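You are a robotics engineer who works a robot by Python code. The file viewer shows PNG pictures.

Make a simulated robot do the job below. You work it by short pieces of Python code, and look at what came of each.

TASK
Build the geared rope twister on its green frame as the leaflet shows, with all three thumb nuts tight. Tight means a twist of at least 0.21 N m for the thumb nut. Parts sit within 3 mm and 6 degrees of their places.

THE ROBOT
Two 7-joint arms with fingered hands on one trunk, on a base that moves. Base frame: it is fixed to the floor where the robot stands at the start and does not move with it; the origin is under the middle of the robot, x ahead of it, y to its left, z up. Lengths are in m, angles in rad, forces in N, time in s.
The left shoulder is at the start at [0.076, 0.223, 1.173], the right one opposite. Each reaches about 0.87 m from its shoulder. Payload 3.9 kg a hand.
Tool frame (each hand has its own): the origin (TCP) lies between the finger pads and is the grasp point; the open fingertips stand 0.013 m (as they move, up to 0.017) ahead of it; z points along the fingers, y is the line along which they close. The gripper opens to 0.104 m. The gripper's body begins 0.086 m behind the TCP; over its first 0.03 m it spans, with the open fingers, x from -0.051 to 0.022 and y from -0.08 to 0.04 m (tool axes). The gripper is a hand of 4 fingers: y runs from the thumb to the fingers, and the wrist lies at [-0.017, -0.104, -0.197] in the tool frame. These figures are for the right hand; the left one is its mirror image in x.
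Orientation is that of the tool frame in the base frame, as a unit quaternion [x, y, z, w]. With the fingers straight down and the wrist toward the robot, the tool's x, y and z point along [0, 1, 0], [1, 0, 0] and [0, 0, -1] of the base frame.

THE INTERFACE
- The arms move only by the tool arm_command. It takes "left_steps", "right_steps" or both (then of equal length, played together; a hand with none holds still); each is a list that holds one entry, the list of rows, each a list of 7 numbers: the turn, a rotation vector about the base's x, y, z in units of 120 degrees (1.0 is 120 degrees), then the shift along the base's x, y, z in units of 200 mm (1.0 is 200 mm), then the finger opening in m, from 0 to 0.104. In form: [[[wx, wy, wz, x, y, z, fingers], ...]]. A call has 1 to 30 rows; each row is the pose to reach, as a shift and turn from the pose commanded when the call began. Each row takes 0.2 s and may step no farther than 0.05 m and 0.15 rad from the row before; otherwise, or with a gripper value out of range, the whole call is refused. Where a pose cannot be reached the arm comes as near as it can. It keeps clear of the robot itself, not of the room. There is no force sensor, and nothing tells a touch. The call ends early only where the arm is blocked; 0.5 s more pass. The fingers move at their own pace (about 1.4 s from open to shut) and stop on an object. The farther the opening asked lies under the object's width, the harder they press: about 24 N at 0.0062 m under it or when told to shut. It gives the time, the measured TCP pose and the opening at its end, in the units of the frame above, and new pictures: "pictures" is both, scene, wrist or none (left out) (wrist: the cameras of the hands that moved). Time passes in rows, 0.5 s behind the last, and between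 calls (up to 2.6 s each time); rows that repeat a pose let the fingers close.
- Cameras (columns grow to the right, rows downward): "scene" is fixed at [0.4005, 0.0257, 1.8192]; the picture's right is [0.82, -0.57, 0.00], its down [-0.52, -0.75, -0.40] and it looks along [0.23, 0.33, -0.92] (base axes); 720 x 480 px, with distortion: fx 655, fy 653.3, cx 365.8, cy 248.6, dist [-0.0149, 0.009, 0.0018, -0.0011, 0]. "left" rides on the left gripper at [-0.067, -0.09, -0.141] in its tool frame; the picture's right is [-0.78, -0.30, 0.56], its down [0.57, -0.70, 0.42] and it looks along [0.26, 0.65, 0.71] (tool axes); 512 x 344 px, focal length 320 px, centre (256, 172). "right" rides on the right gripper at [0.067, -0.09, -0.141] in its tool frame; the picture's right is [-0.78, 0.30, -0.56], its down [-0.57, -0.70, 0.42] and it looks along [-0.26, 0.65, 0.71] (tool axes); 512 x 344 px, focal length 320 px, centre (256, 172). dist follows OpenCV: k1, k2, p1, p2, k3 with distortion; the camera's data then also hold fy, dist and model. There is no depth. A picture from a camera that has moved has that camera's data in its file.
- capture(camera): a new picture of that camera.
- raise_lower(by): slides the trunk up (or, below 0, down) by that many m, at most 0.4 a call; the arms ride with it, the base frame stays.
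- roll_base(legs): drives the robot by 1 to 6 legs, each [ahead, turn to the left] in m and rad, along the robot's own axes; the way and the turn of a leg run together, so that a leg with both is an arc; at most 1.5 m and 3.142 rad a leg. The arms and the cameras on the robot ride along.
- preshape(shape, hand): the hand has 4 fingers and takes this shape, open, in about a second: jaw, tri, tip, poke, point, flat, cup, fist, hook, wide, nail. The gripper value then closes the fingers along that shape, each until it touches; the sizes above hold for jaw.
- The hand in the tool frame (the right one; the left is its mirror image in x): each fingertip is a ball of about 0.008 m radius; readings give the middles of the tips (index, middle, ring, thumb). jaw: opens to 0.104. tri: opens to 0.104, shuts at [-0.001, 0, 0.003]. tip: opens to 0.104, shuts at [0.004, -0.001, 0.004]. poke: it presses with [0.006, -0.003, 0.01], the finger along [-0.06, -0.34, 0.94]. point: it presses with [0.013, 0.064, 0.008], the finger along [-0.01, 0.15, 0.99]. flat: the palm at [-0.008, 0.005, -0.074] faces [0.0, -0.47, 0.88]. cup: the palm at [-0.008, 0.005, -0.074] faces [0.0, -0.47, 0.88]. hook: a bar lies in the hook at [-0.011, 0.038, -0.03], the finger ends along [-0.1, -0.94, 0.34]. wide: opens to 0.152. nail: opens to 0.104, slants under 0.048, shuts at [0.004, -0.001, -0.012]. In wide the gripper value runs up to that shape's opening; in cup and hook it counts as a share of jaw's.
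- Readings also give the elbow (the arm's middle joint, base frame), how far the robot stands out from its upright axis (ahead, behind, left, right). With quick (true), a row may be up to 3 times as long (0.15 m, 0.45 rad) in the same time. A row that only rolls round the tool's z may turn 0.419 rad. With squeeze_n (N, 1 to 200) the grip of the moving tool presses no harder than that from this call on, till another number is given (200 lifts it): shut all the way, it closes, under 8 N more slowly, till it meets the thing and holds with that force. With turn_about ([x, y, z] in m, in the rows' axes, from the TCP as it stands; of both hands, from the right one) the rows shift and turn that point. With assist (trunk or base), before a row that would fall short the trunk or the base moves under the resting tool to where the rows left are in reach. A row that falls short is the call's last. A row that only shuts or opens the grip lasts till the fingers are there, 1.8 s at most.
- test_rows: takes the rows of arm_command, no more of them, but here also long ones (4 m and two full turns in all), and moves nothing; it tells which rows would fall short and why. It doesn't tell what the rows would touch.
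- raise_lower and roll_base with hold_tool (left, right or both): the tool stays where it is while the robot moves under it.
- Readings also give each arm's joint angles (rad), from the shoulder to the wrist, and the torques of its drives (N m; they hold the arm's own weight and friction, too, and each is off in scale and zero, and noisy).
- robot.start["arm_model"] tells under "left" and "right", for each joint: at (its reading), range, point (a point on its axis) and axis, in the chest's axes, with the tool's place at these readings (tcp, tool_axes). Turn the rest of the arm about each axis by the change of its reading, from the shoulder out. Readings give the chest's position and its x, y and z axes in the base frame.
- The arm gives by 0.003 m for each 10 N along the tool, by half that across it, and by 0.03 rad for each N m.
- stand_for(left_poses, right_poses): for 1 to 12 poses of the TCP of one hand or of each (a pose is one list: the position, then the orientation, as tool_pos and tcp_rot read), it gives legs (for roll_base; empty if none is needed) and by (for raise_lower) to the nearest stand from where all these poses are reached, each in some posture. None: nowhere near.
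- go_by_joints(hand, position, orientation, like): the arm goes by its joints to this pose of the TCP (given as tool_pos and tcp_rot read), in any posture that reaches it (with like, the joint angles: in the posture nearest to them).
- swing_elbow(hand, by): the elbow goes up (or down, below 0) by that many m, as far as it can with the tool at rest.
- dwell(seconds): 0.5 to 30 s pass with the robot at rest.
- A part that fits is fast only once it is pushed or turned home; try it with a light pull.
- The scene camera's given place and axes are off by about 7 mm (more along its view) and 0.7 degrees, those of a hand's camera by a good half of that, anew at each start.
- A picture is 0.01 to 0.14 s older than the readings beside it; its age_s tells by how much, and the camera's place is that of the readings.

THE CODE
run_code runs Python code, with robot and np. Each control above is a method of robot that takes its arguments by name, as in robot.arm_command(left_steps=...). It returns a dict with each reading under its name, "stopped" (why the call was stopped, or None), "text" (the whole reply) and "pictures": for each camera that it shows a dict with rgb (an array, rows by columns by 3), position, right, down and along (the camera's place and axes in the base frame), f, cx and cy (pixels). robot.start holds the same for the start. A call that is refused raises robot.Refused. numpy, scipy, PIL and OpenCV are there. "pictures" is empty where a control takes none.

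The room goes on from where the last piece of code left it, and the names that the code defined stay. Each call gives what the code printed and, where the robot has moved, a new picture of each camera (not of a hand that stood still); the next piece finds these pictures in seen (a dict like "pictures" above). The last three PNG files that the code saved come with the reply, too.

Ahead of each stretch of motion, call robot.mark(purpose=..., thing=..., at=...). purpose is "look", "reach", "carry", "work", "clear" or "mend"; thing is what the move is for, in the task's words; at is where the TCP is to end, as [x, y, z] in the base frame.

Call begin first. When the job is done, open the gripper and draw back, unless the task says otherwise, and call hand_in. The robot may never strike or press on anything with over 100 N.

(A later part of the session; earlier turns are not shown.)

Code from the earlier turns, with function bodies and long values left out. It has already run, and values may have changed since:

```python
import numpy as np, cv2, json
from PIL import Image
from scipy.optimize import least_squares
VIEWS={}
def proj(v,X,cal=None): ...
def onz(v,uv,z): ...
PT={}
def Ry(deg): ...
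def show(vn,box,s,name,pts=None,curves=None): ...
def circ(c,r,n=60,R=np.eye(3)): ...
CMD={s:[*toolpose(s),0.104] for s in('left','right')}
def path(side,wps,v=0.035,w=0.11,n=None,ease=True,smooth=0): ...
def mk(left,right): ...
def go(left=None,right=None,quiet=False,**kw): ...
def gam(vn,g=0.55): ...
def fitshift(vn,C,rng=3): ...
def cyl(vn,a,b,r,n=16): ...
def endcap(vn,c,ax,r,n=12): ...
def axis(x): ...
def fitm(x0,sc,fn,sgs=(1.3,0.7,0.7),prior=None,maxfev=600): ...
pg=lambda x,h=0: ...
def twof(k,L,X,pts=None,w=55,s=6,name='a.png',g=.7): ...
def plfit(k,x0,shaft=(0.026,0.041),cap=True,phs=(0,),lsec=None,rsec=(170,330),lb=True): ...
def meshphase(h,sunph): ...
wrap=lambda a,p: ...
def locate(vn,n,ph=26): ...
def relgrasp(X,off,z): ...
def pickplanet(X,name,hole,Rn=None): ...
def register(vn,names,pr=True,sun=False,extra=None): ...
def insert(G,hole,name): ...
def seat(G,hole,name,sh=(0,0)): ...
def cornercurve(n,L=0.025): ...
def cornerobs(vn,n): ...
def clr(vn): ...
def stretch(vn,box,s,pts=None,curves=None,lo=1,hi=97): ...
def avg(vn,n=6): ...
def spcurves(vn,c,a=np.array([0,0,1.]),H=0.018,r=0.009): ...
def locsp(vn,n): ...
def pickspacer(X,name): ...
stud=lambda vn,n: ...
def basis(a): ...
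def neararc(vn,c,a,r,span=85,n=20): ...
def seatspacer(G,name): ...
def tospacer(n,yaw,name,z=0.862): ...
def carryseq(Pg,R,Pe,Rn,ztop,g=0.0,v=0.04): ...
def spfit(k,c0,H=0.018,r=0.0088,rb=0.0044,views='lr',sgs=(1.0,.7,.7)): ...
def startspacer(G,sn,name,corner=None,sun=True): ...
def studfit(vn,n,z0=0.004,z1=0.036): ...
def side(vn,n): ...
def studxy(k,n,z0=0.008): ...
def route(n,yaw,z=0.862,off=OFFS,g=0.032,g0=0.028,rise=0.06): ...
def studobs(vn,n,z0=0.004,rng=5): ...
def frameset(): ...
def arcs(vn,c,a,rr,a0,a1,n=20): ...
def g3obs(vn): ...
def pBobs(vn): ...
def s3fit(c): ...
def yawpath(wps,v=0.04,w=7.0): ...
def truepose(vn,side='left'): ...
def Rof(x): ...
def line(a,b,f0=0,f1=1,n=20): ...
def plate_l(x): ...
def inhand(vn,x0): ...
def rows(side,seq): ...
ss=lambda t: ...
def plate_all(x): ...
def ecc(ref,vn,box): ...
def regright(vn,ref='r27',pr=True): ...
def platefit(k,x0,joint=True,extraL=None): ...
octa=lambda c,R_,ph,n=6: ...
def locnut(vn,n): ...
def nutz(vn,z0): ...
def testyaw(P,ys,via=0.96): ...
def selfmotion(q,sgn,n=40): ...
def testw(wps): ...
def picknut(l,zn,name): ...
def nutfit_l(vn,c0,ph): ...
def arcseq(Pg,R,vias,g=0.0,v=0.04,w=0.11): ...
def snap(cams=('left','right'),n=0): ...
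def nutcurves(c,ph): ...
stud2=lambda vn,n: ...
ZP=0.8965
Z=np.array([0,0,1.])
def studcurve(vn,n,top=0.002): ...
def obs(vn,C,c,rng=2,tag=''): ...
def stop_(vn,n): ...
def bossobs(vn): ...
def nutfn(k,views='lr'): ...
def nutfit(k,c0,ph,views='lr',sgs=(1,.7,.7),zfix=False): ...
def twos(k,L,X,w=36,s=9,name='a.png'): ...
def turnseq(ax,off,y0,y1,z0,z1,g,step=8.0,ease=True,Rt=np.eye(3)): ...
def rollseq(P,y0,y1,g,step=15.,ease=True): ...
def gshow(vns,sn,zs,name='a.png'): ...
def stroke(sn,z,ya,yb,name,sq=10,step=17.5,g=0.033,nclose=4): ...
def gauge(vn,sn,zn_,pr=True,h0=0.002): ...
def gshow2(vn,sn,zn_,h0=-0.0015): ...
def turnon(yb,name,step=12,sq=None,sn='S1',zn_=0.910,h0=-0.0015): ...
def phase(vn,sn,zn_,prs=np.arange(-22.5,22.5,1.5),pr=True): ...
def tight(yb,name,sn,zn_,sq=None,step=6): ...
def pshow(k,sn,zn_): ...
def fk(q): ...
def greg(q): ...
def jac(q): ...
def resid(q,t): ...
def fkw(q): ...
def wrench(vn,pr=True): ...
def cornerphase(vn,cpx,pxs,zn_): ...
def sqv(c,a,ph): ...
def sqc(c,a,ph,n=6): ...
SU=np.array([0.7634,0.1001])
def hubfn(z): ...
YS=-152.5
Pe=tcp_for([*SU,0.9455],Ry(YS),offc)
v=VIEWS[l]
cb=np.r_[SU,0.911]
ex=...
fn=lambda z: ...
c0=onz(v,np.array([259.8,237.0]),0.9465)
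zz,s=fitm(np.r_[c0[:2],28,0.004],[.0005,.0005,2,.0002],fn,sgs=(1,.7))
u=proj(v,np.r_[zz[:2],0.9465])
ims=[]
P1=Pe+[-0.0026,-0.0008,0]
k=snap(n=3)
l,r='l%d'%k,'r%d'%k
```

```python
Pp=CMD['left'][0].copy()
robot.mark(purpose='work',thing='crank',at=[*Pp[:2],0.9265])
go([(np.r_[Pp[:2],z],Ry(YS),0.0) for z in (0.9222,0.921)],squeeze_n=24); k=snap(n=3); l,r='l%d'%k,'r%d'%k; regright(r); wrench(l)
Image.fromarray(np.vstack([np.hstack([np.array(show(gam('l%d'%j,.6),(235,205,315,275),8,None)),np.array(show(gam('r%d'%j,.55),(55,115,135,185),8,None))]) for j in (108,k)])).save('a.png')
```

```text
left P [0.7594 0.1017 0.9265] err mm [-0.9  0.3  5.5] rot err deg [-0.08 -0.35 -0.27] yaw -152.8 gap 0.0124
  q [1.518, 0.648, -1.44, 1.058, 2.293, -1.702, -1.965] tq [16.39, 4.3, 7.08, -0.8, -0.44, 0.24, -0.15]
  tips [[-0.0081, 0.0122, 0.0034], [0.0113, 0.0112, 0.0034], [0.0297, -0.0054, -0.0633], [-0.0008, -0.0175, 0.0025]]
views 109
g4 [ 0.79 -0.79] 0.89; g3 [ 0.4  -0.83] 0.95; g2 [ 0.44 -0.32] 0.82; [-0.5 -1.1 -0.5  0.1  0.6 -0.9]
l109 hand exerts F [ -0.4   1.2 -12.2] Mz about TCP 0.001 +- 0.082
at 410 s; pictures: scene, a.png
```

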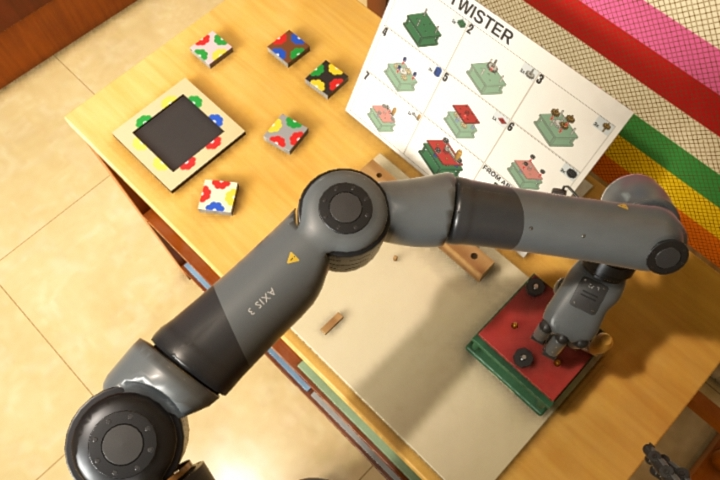

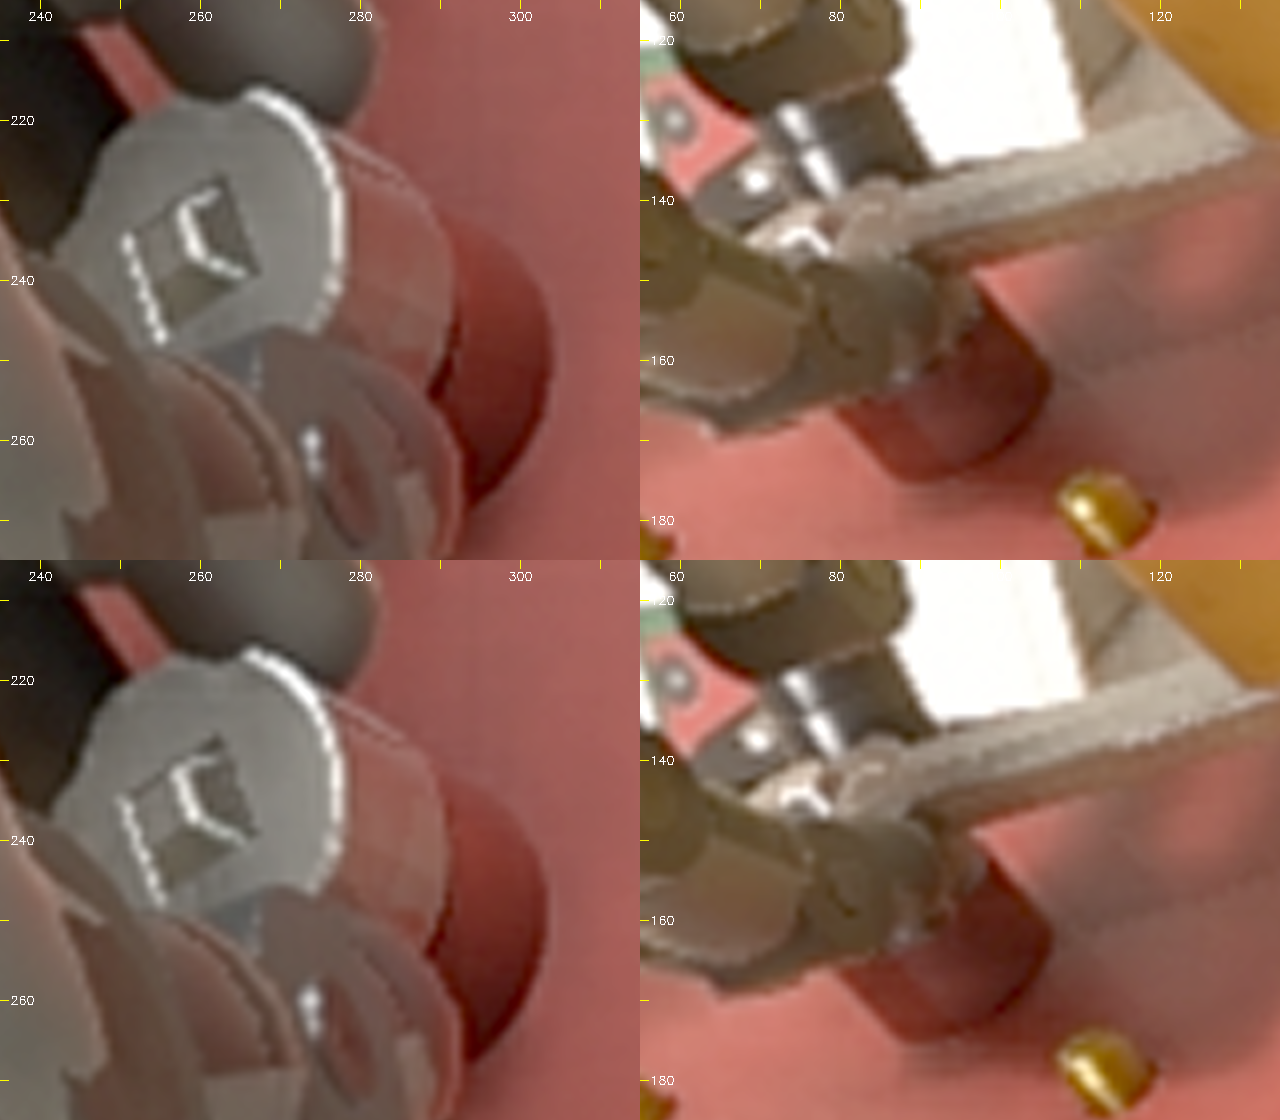

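```python
ax=Pp[:2]+[0.0025,-0.0008]; o_=Ry(YS).T@np.r_[ax-Pp[:2],0]
seq=[(np.r_[Pp[:2],0.924],Ry(YS),0.0)]+turnseq(ax,o_,YS,-173.0,0.9255,0.9262,0.0,5.0)
t=robot.test_rows(**mk(seq,None))['text'].split('\n')[0]; print(len(seq),t); assert 'every row' in t
robot.mark(purpose='work',thing='crank',at=seq[-1][0].tolist())
go(seq); k=snap(n=4); l,r='l%d'%k,'r%d'%k; regright(r); wrench(l)
Image.fromarray(np.hstack([np.array(show(gam(vn,.7),(242,218,278,254),20,None)) for vn in ('l109',l)])).save('a.png')
Image.fromarray(np.array(show(gam(r,.7),(0,40,220,260),4,None))).save('b.png')
```

```text
7 every row is in reach
left P [0.7616 0.1021 0.9278] err mm [ 0.8 -0.1  1.6] rot err deg [-0.15 -0.17 -0.19] yaw -173.2 gap 0.012
  q [1.564, 0.541, -1.484, 0.969, 2.229, -1.866, -2.262] tq [21.25, 6.78, 8.54, -1.56, -0.55, -0.71, 0.01]
  tips [[-0.0079, 0.0123, 0.0041], [0.0113, 0.0112, 0.0034], [0.0297, -0.0054, -0.0633], [-0.0007, -0.0175, 0.0033]]
views 110
g4 [ 0.42 -0.37] 0.91; g3 [ 0.03 -0.33] 0.93; g2 [ 0.06 -0.2 ] 0.82; [-1.3 -1.1 -0.1  0.   0.5 -1. ]
l110 hand exerts F [-0.3  3.3 -2.4] Mz about TCP -0.01 +- 0.083
at 412 s; pictures: scene, left, a.png, b.png
```

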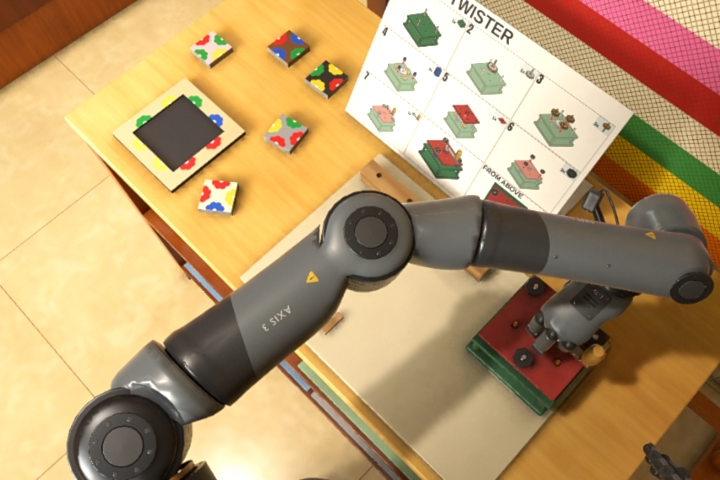

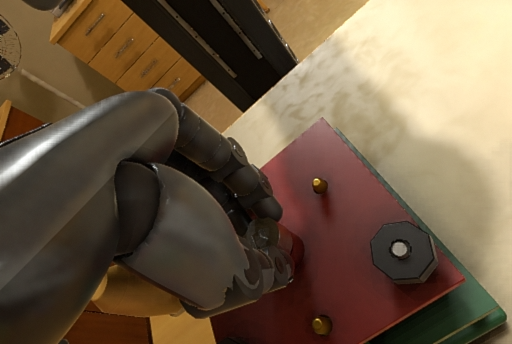

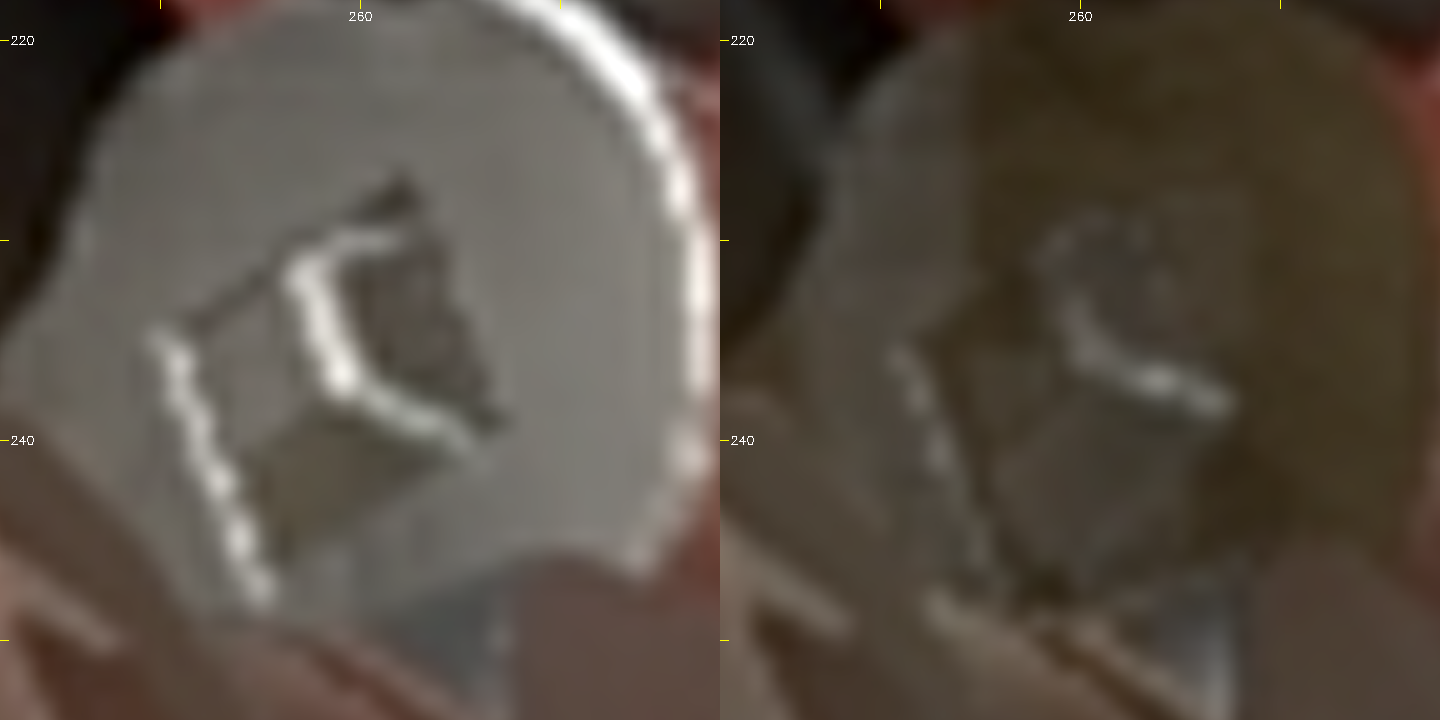

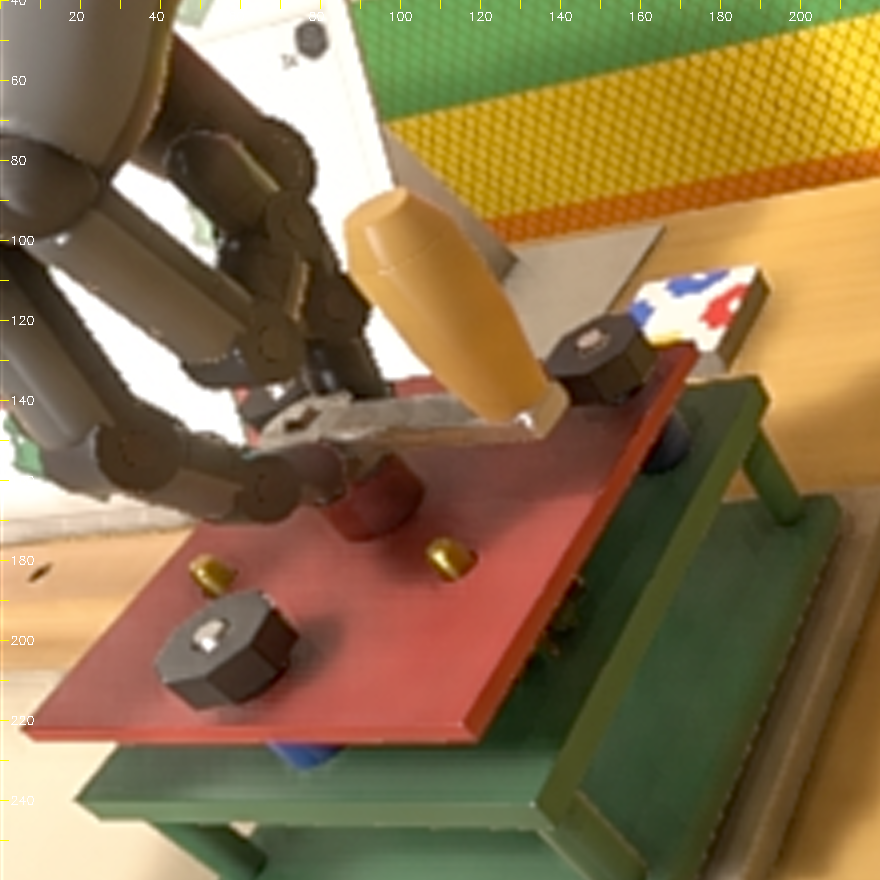

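```python
Image.fromarray(np.array(show(gam(r,.7),(60,125,150,165),16,None,None,[line(np.r_[SU,0.9235]+0.012*d_+s_*0.006*np.array([-d_[1],d_[0],0]),np.r_[SU,0.9235]+0.072*d_+s_*0.006*np.array([-d_[1],d_[0],0]),0,1,5) for a_ in (-82.5,) for d_ in [np.array([np.cos(np.radians(a_)),np.sin(np.radians(a_)),0])] for s_ in (-1,1)]))).save('a.png')
v=VIEWS[l]
for nm,pp,z_ in (('hole left edge',[(251,235.5),(255.3,246.5)],0.925),('shaft edge',[(267.3,238.2),(256.8,245.3)],0.925),('shaft diag',[(260,235.8),(267.3,238.2)],None)):
    if z_: a,b=[onz(v,np.array(p,float),z_) for p in pp]; d=b-a; print(nm,round(np.degrees(np.arctan2(d[1],d[0]))%90,1))
Image.fromarray(np.array(stretch(l,(246,222,274,252),28,None,None,hi=97))).save('b.png')
```

```text
hole left edge 9.4
shaft edge 7.6
at 412 s; pictures: a.png, b.png
```

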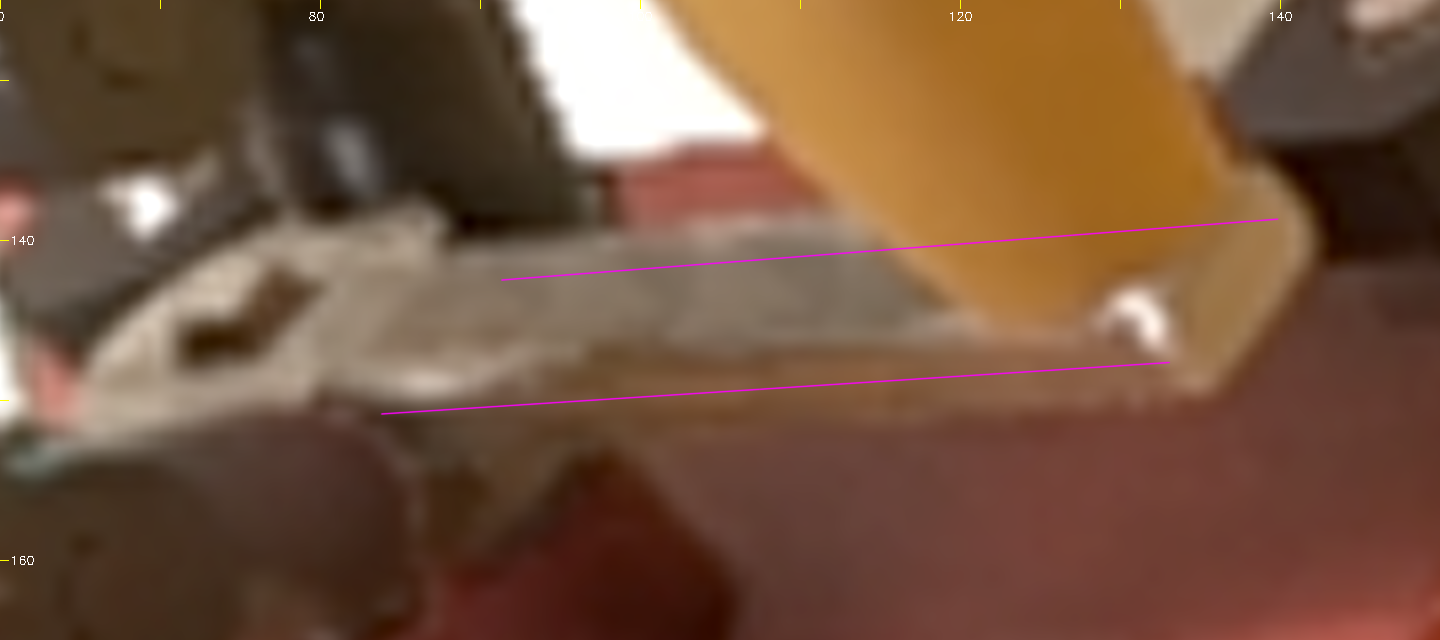

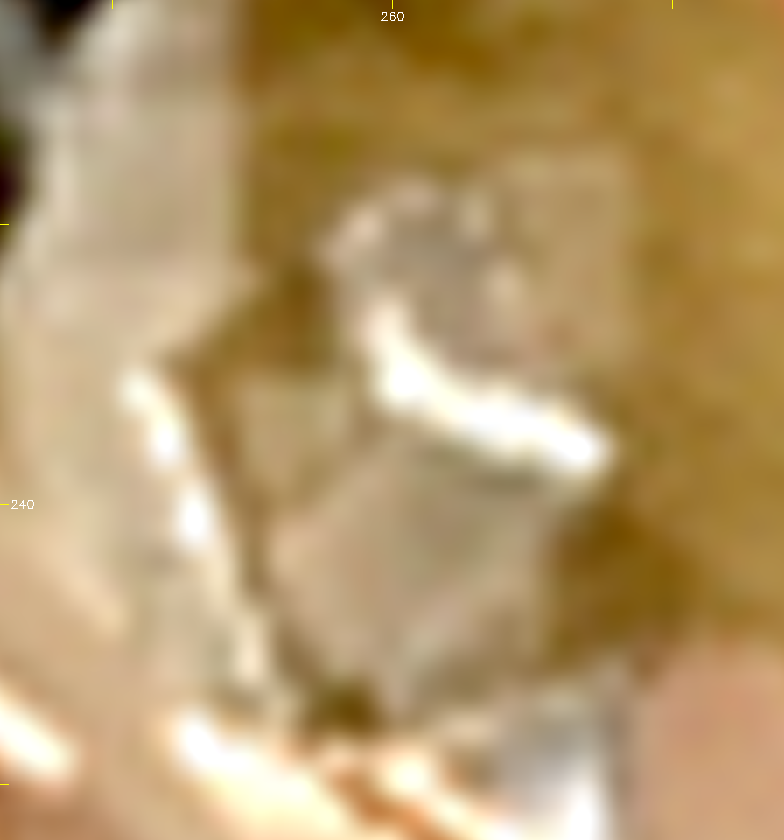

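```python
avg(l,10)
def tipmodel(c,ph,zt=0.929,zb=0.925,at=0.002,ab=0.0035):
    T=sqv(np.r_[c,zt],at,ph); B=sqv(np.r_[c,zb],ab,ph)
    return [sqc(np.r_[c,zt],at,ph),sqc(np.r_[c,zb],ab,ph)]+[line(T[i],B[i],0,1,5) for i in range(4)]
ims=[]
for vn,phs,cpx in (('l109',(23,28,33),(259.0,236.6)),(l,(8,13,18),(259.6,237.0))):
    c=onz(VIEWS[vn],np.array(cpx),0.925)[:2]
    row=[np.array(stretch(vn,(247,224,272,250),15,None,None,hi=97))]+[np.array(stretch(vn,(247,224,272,250),15,None,tipmodel(c,p),hi=97)) for p in phs]
    ims.append(np.hstack(row))
Image.fromarray(np.vstack(ims)).save('a.png')
```

```text
at 412 s; pictures: a.png
```

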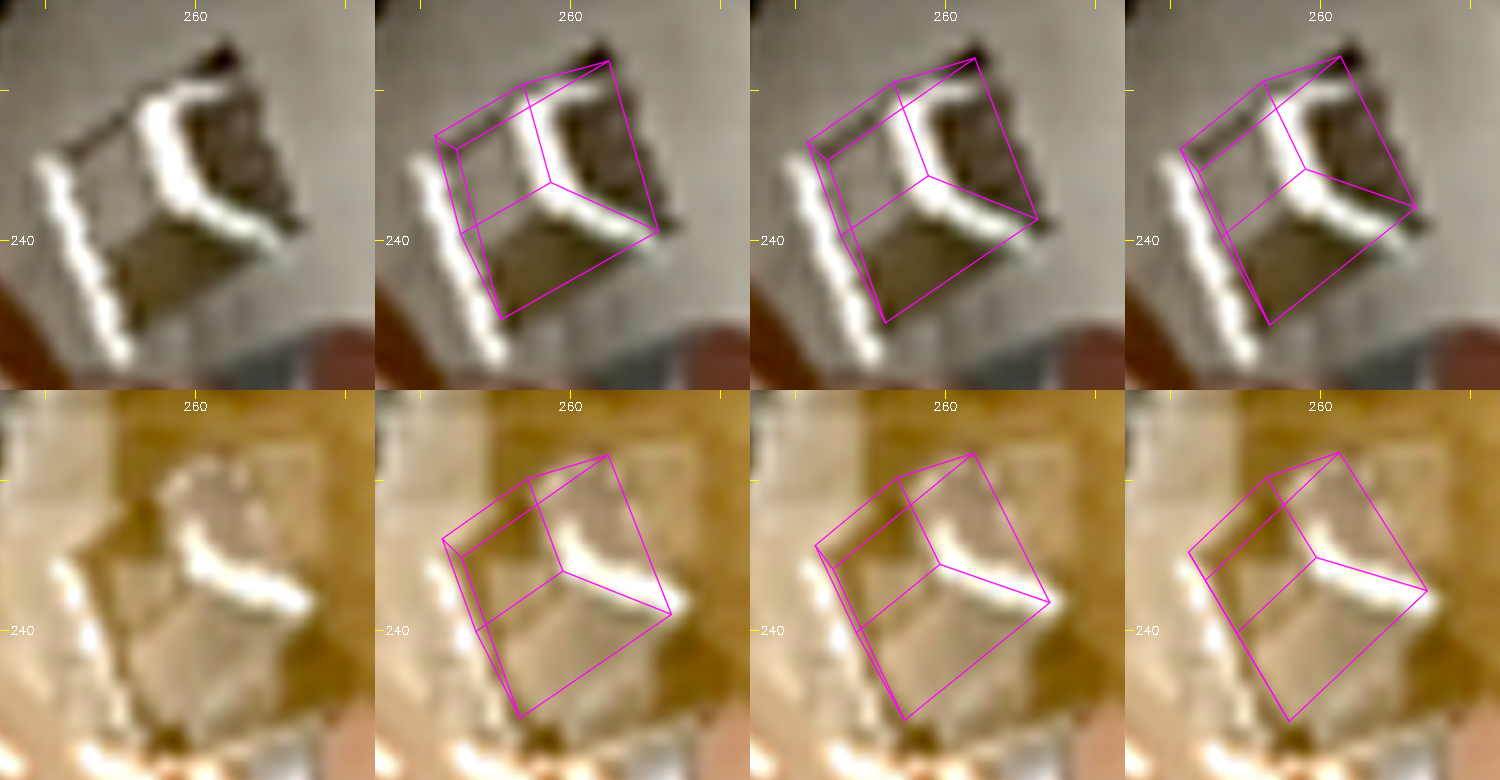

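```python
seq=turnseq(ax,o_,-173.0,-169.0,0.9255,0.925,0.0,2.0,ease=False)
robot.mark(purpose='work',thing='crank',at=seq[-1][0].tolist())
go(seq); k=snap(n=4); l,r='l%d'%k,'r%d'%k; regright(r); wrench(l)
c=onz(VIEWS[l],np.array([259.5,237.]),0.925)[:2]
row=[np.array(stretch(l,(247,224,272,250),15,None,None,hi=97))]+[np.array(stretch(l,(247,224,272,250),15,None,tipmodel(c,p),hi=97)) for p in (8,13,18)]
Image.fromarray(np.hstack(row)).save('a.png')
P0_=CMD['left'][0].copy(); R0_=CMD['left'][1]
seq=[(P0_+[0,0,0.001],R0_,0.04)]*3
keep=list(CMD['left']); CMD['left']=list(seq[-1])
seq+=path('left',[(P0_+[0,0,0.035],R0_,0.04),(P0_+[-0.005,0.015,0.07],R0_,0.05),(P0_+[-0.02,0.05,0.11],Ry(-160),0.06)],v=0.025,smooth=1); CMD['left']=keep
t=robot.test_rows(**mk(seq,None))['text'].split('\n')[0]; print(len(seq),t); assert 'every row' in t
robot.mark(purpose='clear',thing='crank',at=seq[-1][0].tolist())
go(seq); k=snap(('left','right','scene'),n=3); l,r='l%d'%k,'r%d'%k; regright(r)
Image.fromarray(np.array(show(gam(r,.7),(0,70,220,290),4,None))).save('b.png')
```

```text
left P [0.7617 0.1021 0.9274] err mm [1.  0.  2.4] rot err deg [ 0.16  0.02 -0.29] yaw -169.3 gap 0.0121
  q [1.557, 0.555, -1.477, 0.972, 2.243, -1.845, -2.208] tq [19.3, 7.17, 8.1, -1.45, -0.46, 0.03, -0.06]
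  tips [[-0.0079, 0.0123, 0.0041], [0.0106, 0.0127, 0.0027], [0.0297, -0.0054, -0.0633], [-0.0001, -0.0177, 0.0031]]
views 111
g4 [ 0.59 -0.6 ] 0.91; g3 [ 0.3  -0.58] 0.93; g2 [ 0.31 -0.37] 0.81; [-1.1 -1.1 -0.2  0.   0.5 -0.9]
l111 hand exerts F [ 0.8  2.5 -6.2] Mz about TCP 0.045 +- 0.083
11 every row is in reach
left P [0.7408 0.1524 1.0356] err mm [0.1 0.3 0.6] rot err deg [-0.13 -0.19 -0.21] yaw -160.2 gap 0.0611
  q [1.648, 0.857, -1.391, 1.22, 2.372, -1.908, -1.984] tq [20.95, 5.7, 11.18, -1.2, -0.1, -0.55, -0.03]
  tips [[-0.01, 0.0383, 0.004], [0.0109, 0.0383, 0.0033], [0.0303, -0.007, -0.0543], [0.0007, -0.0394, 0.0039]]
views 112
g4 [ 0.36 -0.51] 0.83; g3 [ 0.3  -0.44] 0.93; g2 [ 0.4  -0.35] 0.88; [-0.5 -1.1 -0.6 -0.1  0.7 -0.8]
at 415 s; pictures: scene, left, a.png, b.png
```

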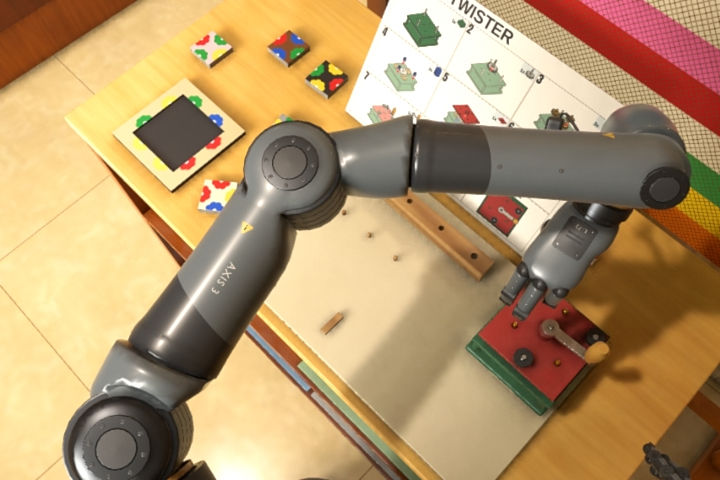

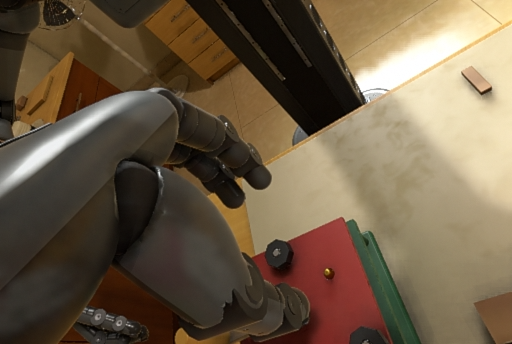

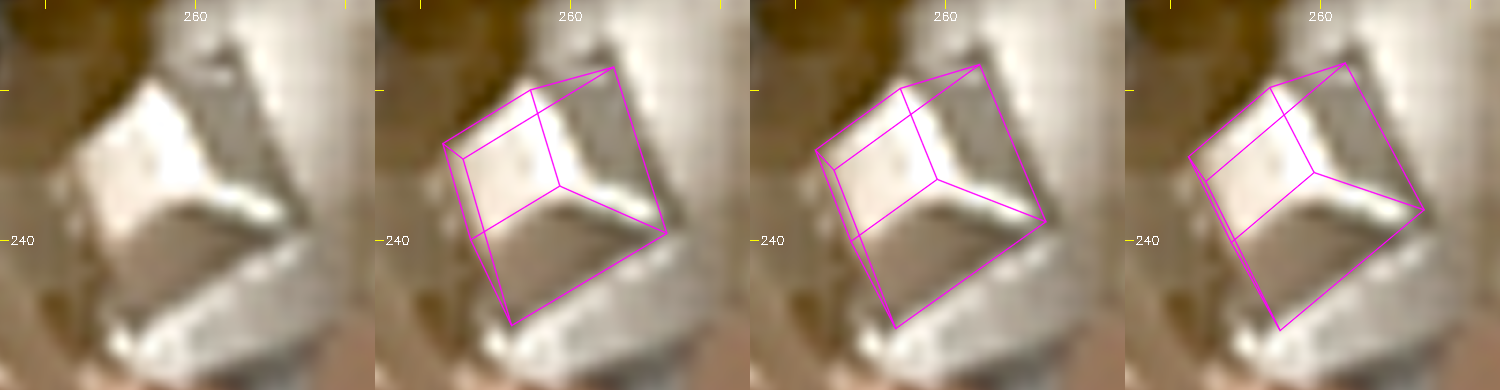

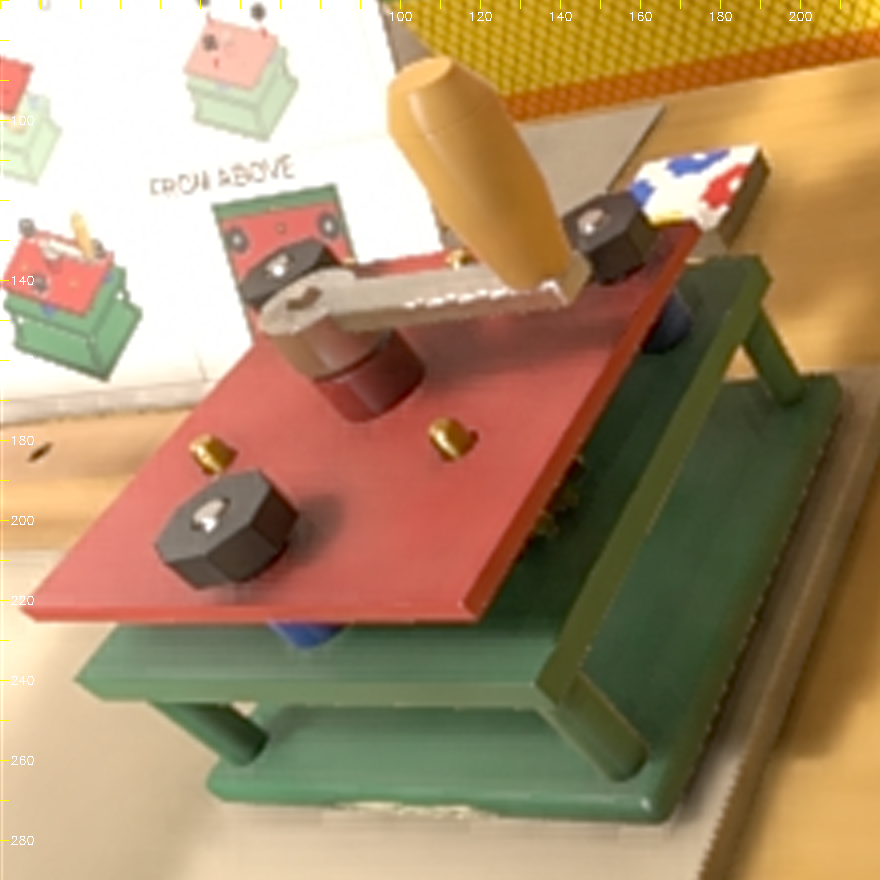

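```python
v=VIEWS[r]
def crk(z):
    a=np.radians(z[0]); t=np.radians(z[2]); d=np.array([np.cos(a)*np.cos(t),np.sin(a)*np.cos(t),-np.sin(t)]); n_=np.array([-np.sin(a),np.cos(a),0]); up=np.cross(d,n_); c=np.r_[SU,z[1]]
    return c,d,n_,up
def fn(z):
    c,d,n_,up=crk(z); w=0.0065; th=z[3]
    return [(r,line(c+d*.016+n_*w,c+d*.048+n_*w,0,1,14),1),(r,line(c+d*.016-n_*w,c+d*.066-n_*w,0,1,14),.7),(r,line(c+d*.016-n_*w-up*th,c+d*.066-n_*w-up*th,0,1,14),1),(r,circ(c,0.012,30),1),(r,neararc(r,c-[0,0,z[4]],Z,0.012,70,14),1)]
z,s=fitm([-78,0.9255,1,0.004,0.013],[1.5,.0007,1,.0005,.0007],fn,sgs=(1,.7),maxfev=400); print(np.round(z,4),s)
c,d,n_,up=crk(z)
Image.fromarray(np.array(show(gam(r,.7),(55,75,165,185),9,None,None,[C for _,C,_ in fn(z)]+[line(c+d*.066,c+d*.066+up*.05,0,1,5),neararc(r,np.r_[SU,0.911],Z,0.0115,70,14)]))).save('a.png')
sv='s%d'%k
Image.fromarray(np.hstack([np.array(show(gam(sv,.8),(455,175,625,425),4,None))])).save('b.png')
print([n for n in VIEWS if n[0]=='s'])
Image.fromarray(np.hstack([np.array(robot.start['pictures']['scene']['rgb']).astype(np.uint8),VIEWS[sv]['rgb'].astype(np.uint8)])).save('c.png')
```

```text
[-81.2061   0.9263  -0.6529   0.0055   0.0141] 0.36056633171799274
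['s0', 's1', 's2', 's8', 's15', 's20', 's26', 's29', 's34', 's38', 's44', 's49', 's105', 's112']
at 415 s; pictures: a.png, b.png, c.png
```

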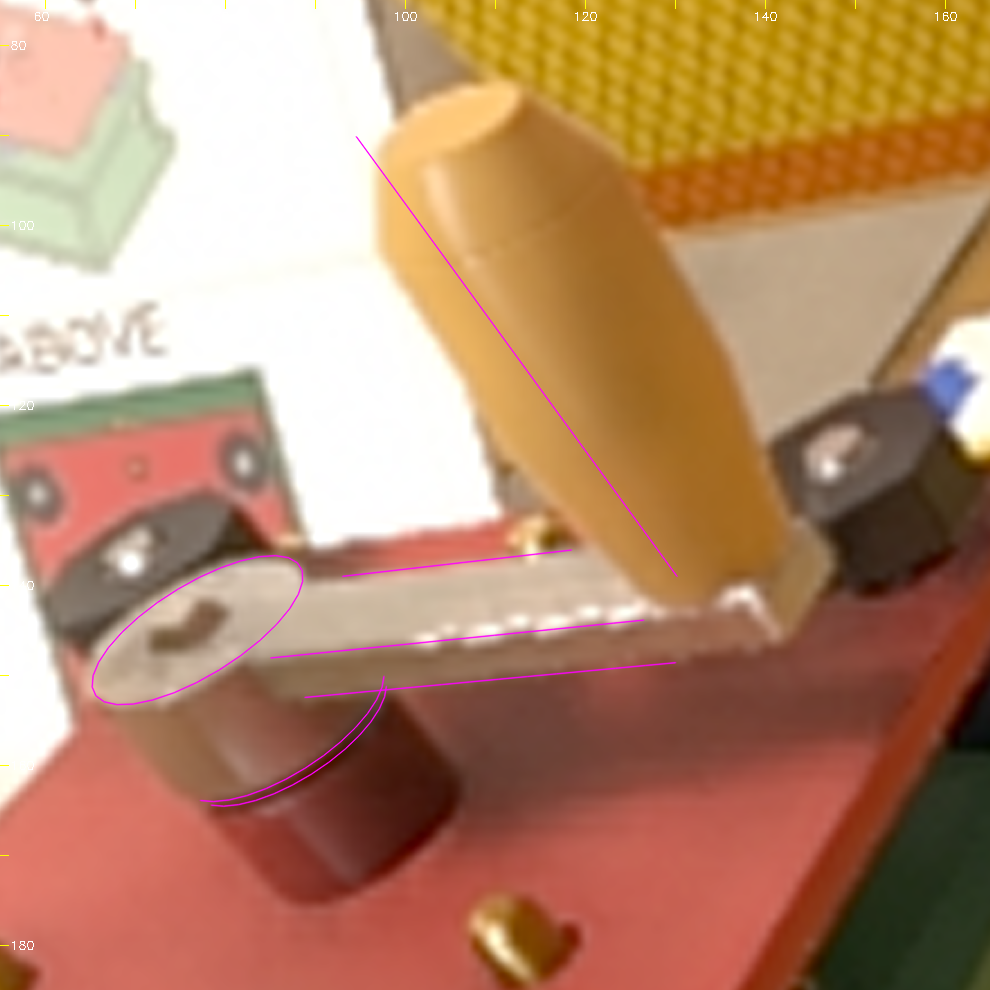

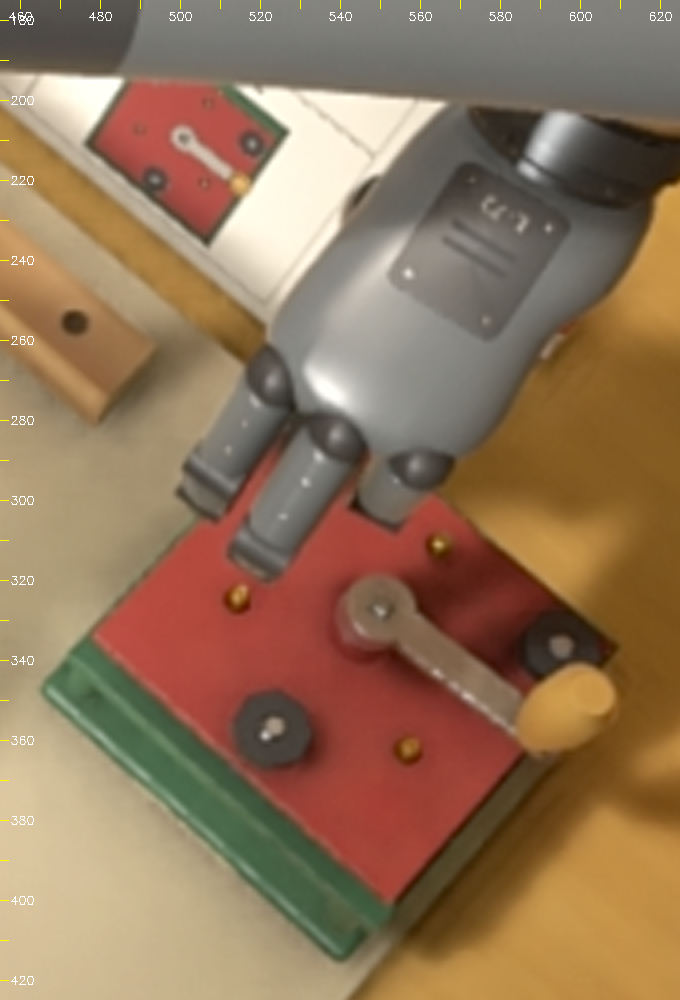

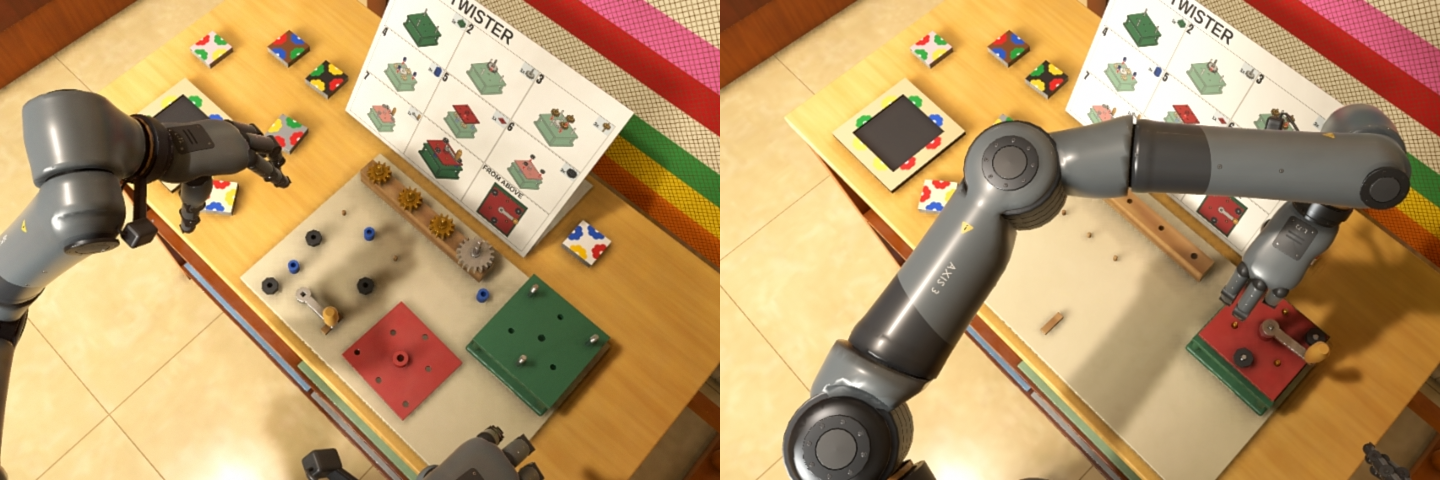

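```python
vs=VIEWS[sv]; 
ds=np.array([550.0,327.2])-proj(vs,np.r_[SU,0.927]); print('scene offset',ds)
def res(z):
    a,t,Rk,H=z; c,d,n_,up=crk([a,0.926,t])
    return np.r_[proj(v,c+d*Rk+up*H)-[105,88.6],proj(vs,c+d*Rk+up*H)+ds-[603,347.3],
      (np.cross(np.r_[proj(v,c+d*.06+n_*.0065)-proj(v,c+d*.016+n_*.0065),0],np.r_[np.array([120,136.0])-proj(v,c+d*.016+n_*.0065),0])[2])/35,
      (proj(v,c+d*Rk)-[134,135.5])*.5]
o=least_squares(res,[-79,2,0.07,0.05],x_scale=[1,1,.001,.001]); print(np.round(o.x,4),np.round(o.fun,1))
# arm direction seen from above
a,b=[onz(vs,np.array(p)-ds,0.925) for p in ((556.5,332.2),(585,353))]; d=b-a; print('scene arm dir',np.degrees(np.arctan2(d[1],d[0])))
```

```text
scene offset [-0.6007  0.2136]
[-72.0017   4.6809   0.062    0.0515] [ 0.3 -0.4 -0.9  0.1  0.6  0.4  1. ]
scene arm dir -73.56843595409799
at 415 s; pictures: none, as the robot has not moved
```

```python
avg(sv,12)
def armc(z):
    a=np.radians(z[0]); d=np.array([np.cos(a),np.sin(a),0]); n_=np.array([-d[1],d[0],0]); c=np.r_[z[1:3],0.9255]
    return [(sv,line(c+d*.014+n_*z[3],c+d*.052+n_*z[3],0,1,20),1),(sv,line(c+d*.014-n_*z[3],c+d*.055-n_*z[3],0,1,20),1),(sv,circ(c,0.012,30),1)]
z,s=fitm([-76,*SU,0.0065],[2,.001,.001,.0005],armc,sgs=(1,.7),maxfev=400); print(np.round(z,4),s)
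def plc_(z):
    a=np.radians(z[0]); d=np.array([np.cos(a),np.sin(a),0]); n_=np.array([-d[1],d[0],0]); c=np.r_[SU,ZP]
    return [(sv,line(c-n_*z[1]-d*.062,c-n_*z[1]+d*.062,0,1,40),1)]
zp,s=fitm([-78.7,0.066],[1,.002],plc_,sgs=(2,1,.7)); print(zp,s)
Image.fromarray(np.hstack([np.array(show(gam(sv,.8),(530,305,620,375),9,None,None,[C for _,C,_ in armc(z)])),np.array(show(gam(sv,.8),(530,305,620,375),9,None))])).save('a.png')
Image.fromarray(np.array(show(gam(sv,.8),(460,290,620,420),6,None,None,[C for _,C,_ in armc(z)+plc_(zp)]))).save('b.png')
```

```text
[-75.3189   0.763    0.1007   0.0075] 0.3765378183910664
[-78.7706   0.07  ] 0.3319789504771223
at 415 s; pictures: a.png, b.png
```

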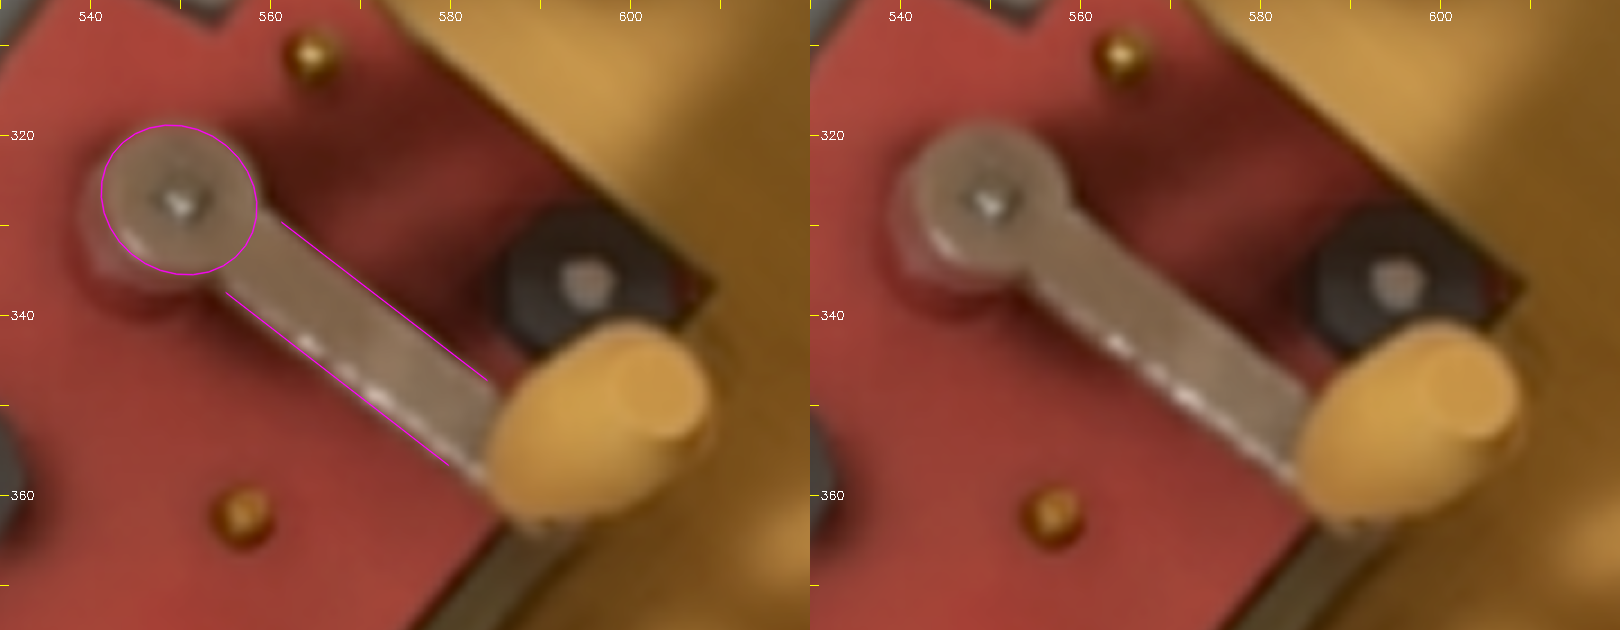

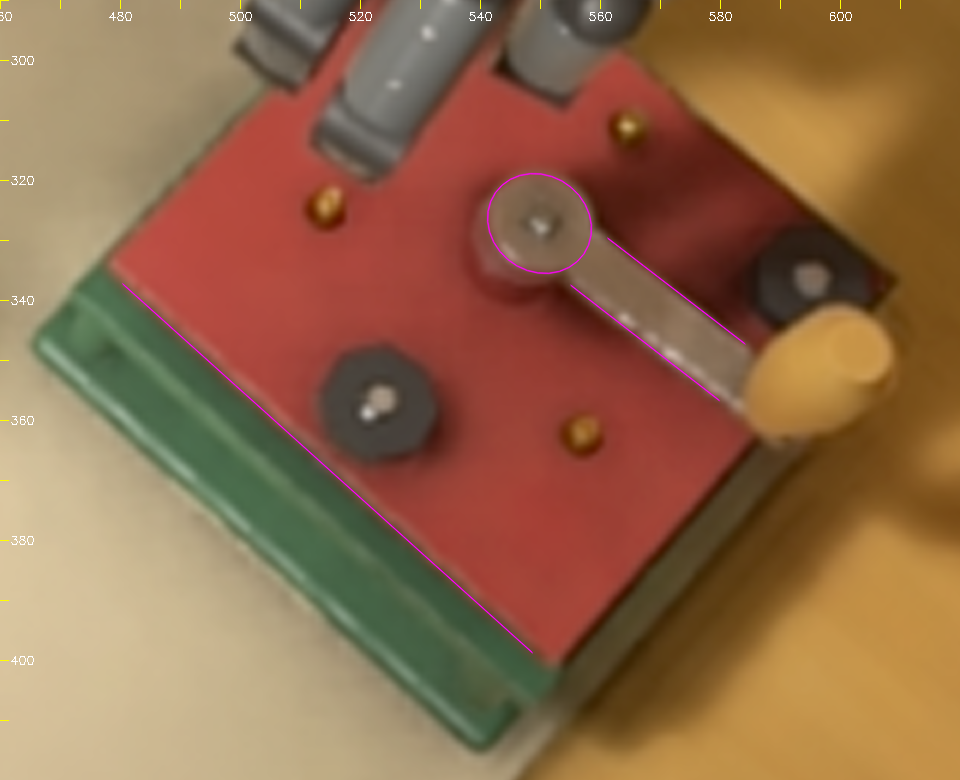

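```python
Image.fromarray(np.hstack([np.array(show(gam(vn,.7),(60,75,160,175),6,None)) for vn in ('r110','r111','r112')])).save('a.png')
def ktop(vn,box,lo_=0.9):
    I=VIEWS[vn]['rgb'].astype(float); return I
# knob top disc as a circle, fitted in each view
out={}
for vn,u0 in (('r109',None),('r110',(94.5,92.5)),('r111',(99,90)),('r112',(105,88.6)),(sv,(603.3,348.2))):
    if u0 is None: continue
    c0=onz(VIEWS[vn],np.array(u0,float),0.975); d_,sc=fitshift(vn,circ(c0,0.0065,30),3); out[vn]=np.array(u0)+d_; print(vn,np.round(out[vn],2),round(sc,2))
for vn,a in (('r110',-82.6),('r111',-78.7)):
    def f(z): d=np.array([np.cos(np.radians(a)),np.sin(np.radians(a)),0]); return proj(VIEWS[vn],np.r_[SU,0.9262]+d*z[0]+[0,0,z[1]])-out[vn]
    print(vn,'R,H if level',least_squares(f,[0.066,0.05],x_scale=.001).x)
print('on the mat',PT['knob']-PT['ck'])
ds=proj(vs,np.r_[z[1:3],0.9255])-proj(vs,np.r_[SU,0.9255])
o=least_squares(lambda X:np.r_[proj(v,X)-out['r112'],proj(vs,X)+ds-out[sv]],[0.78,0.035,0.975],x_scale=.001); K=o.x-np.r_[SU,0.9262]; print(K,np.round(o.fun,2),'dir',np.degrees(np.arctan2(K[1],K[0])),'R',np.hypot(*K[:2]),'H',K[2])
```

```text
r110 [94.18 91.6 ] 0.34
r111 [96.46 90.43] 0.34
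r112 [105.44  88.18] 0.32
s112 [603.97 348.08] 0.28
r110 R,H if level [0.0666 0.0508]
r111 R,H if level [0.0639 0.0492]
on the mat [ 0.0132 -0.0646  0.0486]
[ 0.0198 -0.0646  0.0468] [ 0.35 -0.5  -0.91  0.25] dir -72.96215465383058 R 0.06756681075892207 H 0.046789412930909435
at 415 s; pictures: a.png
```

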